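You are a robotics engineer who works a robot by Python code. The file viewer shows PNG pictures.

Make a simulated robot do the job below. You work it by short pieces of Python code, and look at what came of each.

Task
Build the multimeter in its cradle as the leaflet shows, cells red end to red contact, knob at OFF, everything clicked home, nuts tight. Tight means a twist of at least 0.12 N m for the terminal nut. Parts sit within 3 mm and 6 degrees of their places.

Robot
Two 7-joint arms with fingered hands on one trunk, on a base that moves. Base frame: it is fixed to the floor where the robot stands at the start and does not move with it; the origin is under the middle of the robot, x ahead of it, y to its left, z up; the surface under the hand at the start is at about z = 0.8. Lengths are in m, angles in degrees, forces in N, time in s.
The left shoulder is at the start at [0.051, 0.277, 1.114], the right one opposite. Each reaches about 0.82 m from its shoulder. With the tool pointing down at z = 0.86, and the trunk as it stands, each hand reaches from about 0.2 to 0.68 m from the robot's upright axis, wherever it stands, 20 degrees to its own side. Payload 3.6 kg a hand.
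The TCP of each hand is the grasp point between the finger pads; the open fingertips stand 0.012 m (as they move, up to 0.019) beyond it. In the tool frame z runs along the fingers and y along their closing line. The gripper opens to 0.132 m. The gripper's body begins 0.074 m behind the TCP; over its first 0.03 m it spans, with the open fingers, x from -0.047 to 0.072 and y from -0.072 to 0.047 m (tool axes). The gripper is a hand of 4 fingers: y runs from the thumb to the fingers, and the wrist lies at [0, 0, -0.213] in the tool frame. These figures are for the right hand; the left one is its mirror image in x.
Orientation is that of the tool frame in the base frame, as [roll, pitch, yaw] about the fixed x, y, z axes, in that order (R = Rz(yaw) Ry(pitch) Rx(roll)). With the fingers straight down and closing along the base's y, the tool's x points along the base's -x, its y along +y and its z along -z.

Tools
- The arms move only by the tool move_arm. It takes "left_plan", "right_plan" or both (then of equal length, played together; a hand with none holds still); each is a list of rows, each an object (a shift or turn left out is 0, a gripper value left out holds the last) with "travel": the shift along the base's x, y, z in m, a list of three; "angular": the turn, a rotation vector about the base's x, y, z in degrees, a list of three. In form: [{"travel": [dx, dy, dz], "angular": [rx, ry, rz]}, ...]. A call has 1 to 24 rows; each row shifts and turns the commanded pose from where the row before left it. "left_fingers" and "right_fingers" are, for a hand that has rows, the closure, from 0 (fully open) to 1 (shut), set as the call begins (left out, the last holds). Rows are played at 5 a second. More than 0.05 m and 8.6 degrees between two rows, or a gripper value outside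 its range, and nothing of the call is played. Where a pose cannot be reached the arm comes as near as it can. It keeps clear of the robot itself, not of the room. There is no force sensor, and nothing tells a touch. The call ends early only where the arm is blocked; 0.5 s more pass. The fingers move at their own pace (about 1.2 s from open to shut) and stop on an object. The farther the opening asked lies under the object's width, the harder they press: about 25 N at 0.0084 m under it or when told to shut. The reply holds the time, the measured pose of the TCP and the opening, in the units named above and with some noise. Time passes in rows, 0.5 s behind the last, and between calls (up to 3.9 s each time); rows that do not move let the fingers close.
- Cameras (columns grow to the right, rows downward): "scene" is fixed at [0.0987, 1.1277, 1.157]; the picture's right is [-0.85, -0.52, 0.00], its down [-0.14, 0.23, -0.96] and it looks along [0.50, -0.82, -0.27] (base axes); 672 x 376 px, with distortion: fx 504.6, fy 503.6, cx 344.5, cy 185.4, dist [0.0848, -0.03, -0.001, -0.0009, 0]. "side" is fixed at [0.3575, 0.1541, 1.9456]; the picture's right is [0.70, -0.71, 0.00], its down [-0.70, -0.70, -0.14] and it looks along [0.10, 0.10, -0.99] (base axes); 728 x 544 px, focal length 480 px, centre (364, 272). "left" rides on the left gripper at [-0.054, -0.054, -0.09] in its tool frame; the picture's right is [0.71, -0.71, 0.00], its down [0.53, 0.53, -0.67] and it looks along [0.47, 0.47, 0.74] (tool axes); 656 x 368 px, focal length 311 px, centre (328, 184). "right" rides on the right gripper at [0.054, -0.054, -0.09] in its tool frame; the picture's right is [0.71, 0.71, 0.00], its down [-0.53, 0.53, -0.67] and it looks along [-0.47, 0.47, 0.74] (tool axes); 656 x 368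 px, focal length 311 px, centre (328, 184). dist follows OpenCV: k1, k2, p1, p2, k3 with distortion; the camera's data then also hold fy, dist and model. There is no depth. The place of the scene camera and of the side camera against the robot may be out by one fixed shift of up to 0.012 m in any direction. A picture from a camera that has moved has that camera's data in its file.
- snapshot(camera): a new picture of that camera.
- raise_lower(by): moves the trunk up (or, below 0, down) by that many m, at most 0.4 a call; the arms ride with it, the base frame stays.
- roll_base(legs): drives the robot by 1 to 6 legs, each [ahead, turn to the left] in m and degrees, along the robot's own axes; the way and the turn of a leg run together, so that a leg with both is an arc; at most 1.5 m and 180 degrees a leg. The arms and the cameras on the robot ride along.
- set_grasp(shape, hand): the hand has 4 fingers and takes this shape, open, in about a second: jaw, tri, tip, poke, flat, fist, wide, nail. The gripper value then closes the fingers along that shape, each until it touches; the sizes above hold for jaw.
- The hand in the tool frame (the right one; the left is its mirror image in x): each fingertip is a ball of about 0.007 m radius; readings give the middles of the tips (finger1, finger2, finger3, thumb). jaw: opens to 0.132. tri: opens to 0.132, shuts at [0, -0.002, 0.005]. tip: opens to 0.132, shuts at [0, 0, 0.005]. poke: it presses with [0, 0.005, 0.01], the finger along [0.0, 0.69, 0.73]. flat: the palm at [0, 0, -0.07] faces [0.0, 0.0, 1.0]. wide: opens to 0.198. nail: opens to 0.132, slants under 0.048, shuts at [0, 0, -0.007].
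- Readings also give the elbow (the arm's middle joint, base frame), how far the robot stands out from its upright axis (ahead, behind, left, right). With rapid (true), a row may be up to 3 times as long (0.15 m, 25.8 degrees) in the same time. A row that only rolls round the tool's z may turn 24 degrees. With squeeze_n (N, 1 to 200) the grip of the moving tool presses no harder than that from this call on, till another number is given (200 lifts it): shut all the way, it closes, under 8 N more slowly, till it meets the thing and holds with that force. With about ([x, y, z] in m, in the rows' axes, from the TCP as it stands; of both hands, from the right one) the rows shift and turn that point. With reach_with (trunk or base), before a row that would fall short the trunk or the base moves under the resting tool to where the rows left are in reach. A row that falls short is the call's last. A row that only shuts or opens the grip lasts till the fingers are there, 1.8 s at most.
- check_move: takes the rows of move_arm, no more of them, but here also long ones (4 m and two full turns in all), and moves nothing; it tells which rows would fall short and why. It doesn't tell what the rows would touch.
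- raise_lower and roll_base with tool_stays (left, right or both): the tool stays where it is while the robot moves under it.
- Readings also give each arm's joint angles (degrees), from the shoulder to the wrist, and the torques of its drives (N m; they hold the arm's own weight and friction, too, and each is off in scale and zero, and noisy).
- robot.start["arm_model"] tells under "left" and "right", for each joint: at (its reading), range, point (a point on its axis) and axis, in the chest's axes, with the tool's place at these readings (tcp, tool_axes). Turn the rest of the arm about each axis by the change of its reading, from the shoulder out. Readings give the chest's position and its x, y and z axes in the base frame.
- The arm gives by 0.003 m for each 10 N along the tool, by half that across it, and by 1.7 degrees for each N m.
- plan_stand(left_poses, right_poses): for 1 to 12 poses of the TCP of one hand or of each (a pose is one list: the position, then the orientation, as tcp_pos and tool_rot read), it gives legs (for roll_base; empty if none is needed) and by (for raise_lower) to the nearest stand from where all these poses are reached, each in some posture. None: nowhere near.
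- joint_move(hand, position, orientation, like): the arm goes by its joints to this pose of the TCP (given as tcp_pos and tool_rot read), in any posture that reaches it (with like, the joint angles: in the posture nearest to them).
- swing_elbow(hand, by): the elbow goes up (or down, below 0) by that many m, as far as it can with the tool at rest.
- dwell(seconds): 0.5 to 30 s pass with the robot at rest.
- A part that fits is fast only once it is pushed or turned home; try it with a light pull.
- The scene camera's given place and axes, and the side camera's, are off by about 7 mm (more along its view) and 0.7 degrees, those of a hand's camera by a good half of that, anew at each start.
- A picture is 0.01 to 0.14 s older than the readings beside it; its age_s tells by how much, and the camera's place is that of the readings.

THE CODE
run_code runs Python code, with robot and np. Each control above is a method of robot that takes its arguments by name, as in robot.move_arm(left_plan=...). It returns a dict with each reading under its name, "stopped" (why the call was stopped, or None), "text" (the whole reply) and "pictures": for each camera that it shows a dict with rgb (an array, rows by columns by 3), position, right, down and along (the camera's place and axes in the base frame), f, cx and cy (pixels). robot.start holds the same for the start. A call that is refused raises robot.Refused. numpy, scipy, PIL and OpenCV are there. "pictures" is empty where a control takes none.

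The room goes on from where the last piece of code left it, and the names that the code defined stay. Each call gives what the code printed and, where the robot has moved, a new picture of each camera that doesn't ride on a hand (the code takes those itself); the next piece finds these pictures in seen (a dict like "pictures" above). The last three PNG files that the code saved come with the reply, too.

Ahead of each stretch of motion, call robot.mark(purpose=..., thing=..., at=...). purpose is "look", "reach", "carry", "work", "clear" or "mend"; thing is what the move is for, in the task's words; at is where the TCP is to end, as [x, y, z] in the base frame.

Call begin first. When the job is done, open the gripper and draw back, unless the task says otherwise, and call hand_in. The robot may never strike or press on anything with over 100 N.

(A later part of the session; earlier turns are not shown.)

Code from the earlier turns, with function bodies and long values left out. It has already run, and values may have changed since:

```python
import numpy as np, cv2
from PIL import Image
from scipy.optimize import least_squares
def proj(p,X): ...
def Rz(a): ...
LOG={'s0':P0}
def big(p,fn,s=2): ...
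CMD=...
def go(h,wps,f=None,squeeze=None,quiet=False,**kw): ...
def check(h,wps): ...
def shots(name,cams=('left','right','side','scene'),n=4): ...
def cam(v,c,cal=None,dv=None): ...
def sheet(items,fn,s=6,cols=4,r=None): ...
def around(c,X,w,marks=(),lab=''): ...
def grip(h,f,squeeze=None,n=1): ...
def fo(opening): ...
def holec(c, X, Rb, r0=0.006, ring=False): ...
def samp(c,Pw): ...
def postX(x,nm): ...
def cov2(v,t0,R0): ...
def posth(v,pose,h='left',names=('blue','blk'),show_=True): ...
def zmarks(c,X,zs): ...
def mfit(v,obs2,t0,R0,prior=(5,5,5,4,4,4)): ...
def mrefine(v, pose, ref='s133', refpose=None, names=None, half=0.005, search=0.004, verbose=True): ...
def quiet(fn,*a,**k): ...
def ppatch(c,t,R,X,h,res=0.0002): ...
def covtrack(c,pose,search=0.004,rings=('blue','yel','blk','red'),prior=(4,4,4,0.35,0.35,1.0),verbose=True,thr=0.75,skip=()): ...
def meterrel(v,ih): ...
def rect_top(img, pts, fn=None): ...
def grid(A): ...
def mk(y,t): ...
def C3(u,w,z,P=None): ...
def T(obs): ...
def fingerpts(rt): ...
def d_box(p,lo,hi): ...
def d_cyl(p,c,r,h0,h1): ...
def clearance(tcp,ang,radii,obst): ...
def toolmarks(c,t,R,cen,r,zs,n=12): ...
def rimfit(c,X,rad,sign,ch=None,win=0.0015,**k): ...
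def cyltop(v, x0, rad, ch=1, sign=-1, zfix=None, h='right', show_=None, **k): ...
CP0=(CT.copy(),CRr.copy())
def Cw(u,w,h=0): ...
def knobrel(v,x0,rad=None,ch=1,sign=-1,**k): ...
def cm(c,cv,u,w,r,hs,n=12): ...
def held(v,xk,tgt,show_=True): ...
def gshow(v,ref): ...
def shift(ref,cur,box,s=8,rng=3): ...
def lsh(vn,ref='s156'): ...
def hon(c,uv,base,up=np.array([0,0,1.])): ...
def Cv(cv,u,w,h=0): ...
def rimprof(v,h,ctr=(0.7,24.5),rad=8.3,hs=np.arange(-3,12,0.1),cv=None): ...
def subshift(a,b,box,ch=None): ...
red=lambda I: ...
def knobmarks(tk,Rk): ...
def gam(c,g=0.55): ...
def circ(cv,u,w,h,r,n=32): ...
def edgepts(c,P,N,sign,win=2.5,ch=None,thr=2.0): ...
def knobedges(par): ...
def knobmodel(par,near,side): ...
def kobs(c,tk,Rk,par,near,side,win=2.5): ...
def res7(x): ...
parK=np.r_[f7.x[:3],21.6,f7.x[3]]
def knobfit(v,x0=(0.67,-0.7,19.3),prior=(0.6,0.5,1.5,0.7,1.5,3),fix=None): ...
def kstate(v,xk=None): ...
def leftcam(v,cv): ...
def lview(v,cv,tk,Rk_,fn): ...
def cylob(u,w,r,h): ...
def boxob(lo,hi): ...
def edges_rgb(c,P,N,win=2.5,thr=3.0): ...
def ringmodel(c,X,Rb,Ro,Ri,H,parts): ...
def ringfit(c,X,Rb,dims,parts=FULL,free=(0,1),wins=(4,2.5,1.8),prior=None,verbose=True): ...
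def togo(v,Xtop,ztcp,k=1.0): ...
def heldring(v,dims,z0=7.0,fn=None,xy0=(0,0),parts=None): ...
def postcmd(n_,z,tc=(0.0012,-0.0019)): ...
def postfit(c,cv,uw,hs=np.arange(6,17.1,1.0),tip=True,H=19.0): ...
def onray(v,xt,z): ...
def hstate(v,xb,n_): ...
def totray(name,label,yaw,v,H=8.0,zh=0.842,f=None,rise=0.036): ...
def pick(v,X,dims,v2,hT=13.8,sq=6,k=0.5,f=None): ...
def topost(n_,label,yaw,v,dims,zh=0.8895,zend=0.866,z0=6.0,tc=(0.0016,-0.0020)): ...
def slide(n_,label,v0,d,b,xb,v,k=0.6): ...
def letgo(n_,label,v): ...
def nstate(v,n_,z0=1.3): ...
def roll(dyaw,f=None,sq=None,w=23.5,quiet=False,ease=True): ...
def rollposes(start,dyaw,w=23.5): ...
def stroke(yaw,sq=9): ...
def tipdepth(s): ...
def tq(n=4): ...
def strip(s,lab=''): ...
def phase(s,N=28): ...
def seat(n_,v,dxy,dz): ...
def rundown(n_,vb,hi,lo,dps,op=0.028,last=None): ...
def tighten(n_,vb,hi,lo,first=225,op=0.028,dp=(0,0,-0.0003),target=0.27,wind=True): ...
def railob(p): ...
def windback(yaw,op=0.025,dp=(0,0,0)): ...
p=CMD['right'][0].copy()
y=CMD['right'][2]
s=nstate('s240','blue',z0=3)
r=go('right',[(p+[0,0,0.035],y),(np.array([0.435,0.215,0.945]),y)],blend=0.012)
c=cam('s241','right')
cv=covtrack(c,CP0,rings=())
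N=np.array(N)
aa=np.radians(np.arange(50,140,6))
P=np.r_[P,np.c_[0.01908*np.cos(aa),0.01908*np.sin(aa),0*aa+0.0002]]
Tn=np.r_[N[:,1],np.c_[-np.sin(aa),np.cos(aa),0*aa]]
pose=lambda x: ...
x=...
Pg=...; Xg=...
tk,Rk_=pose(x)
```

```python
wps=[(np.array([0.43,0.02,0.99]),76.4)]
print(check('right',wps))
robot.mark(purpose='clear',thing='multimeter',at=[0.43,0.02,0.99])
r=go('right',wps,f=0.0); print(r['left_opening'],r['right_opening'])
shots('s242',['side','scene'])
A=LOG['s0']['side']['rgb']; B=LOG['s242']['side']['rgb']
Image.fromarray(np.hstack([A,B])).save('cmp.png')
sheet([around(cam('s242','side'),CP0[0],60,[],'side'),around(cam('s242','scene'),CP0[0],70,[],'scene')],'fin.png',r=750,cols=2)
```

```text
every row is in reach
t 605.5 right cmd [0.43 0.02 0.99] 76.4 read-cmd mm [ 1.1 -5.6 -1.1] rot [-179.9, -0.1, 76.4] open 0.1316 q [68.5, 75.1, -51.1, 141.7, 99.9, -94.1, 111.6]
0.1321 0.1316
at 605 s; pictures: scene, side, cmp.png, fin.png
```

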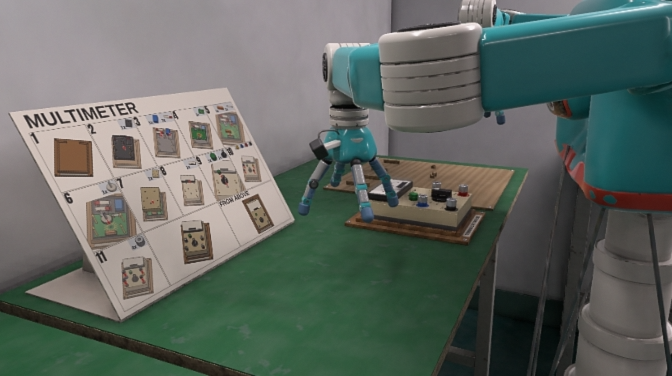

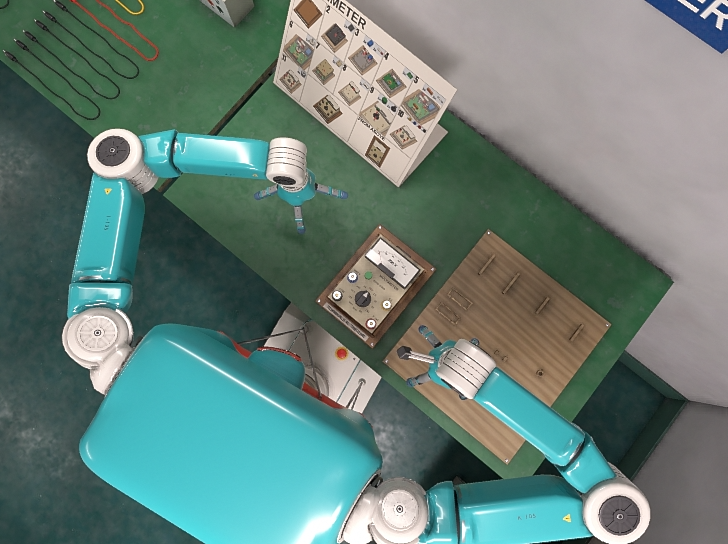

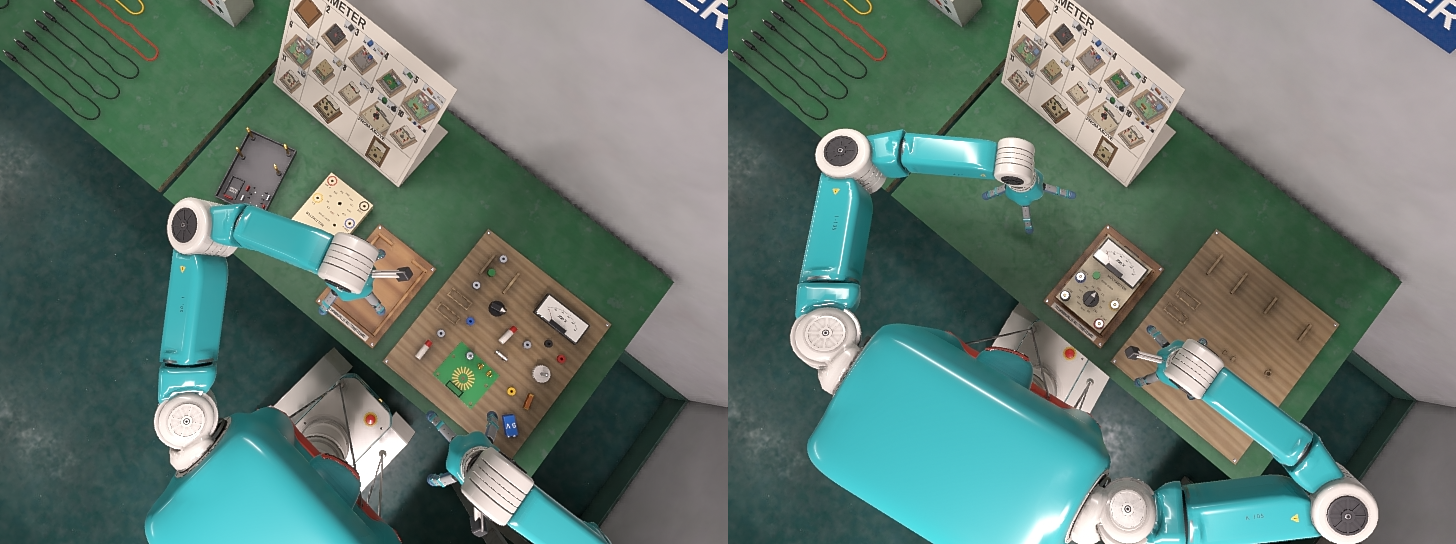

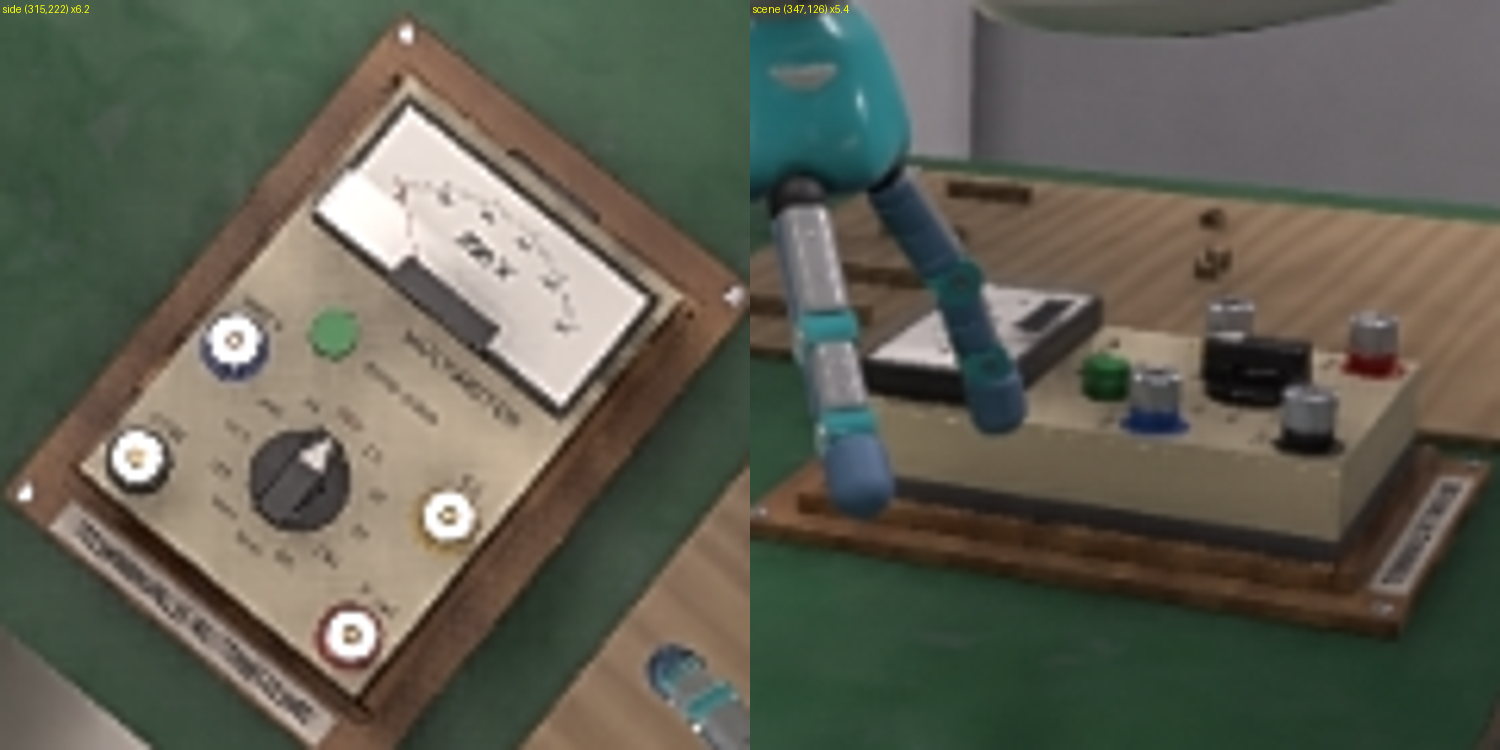

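Request:
hand_in()

```text
Handed in.
```

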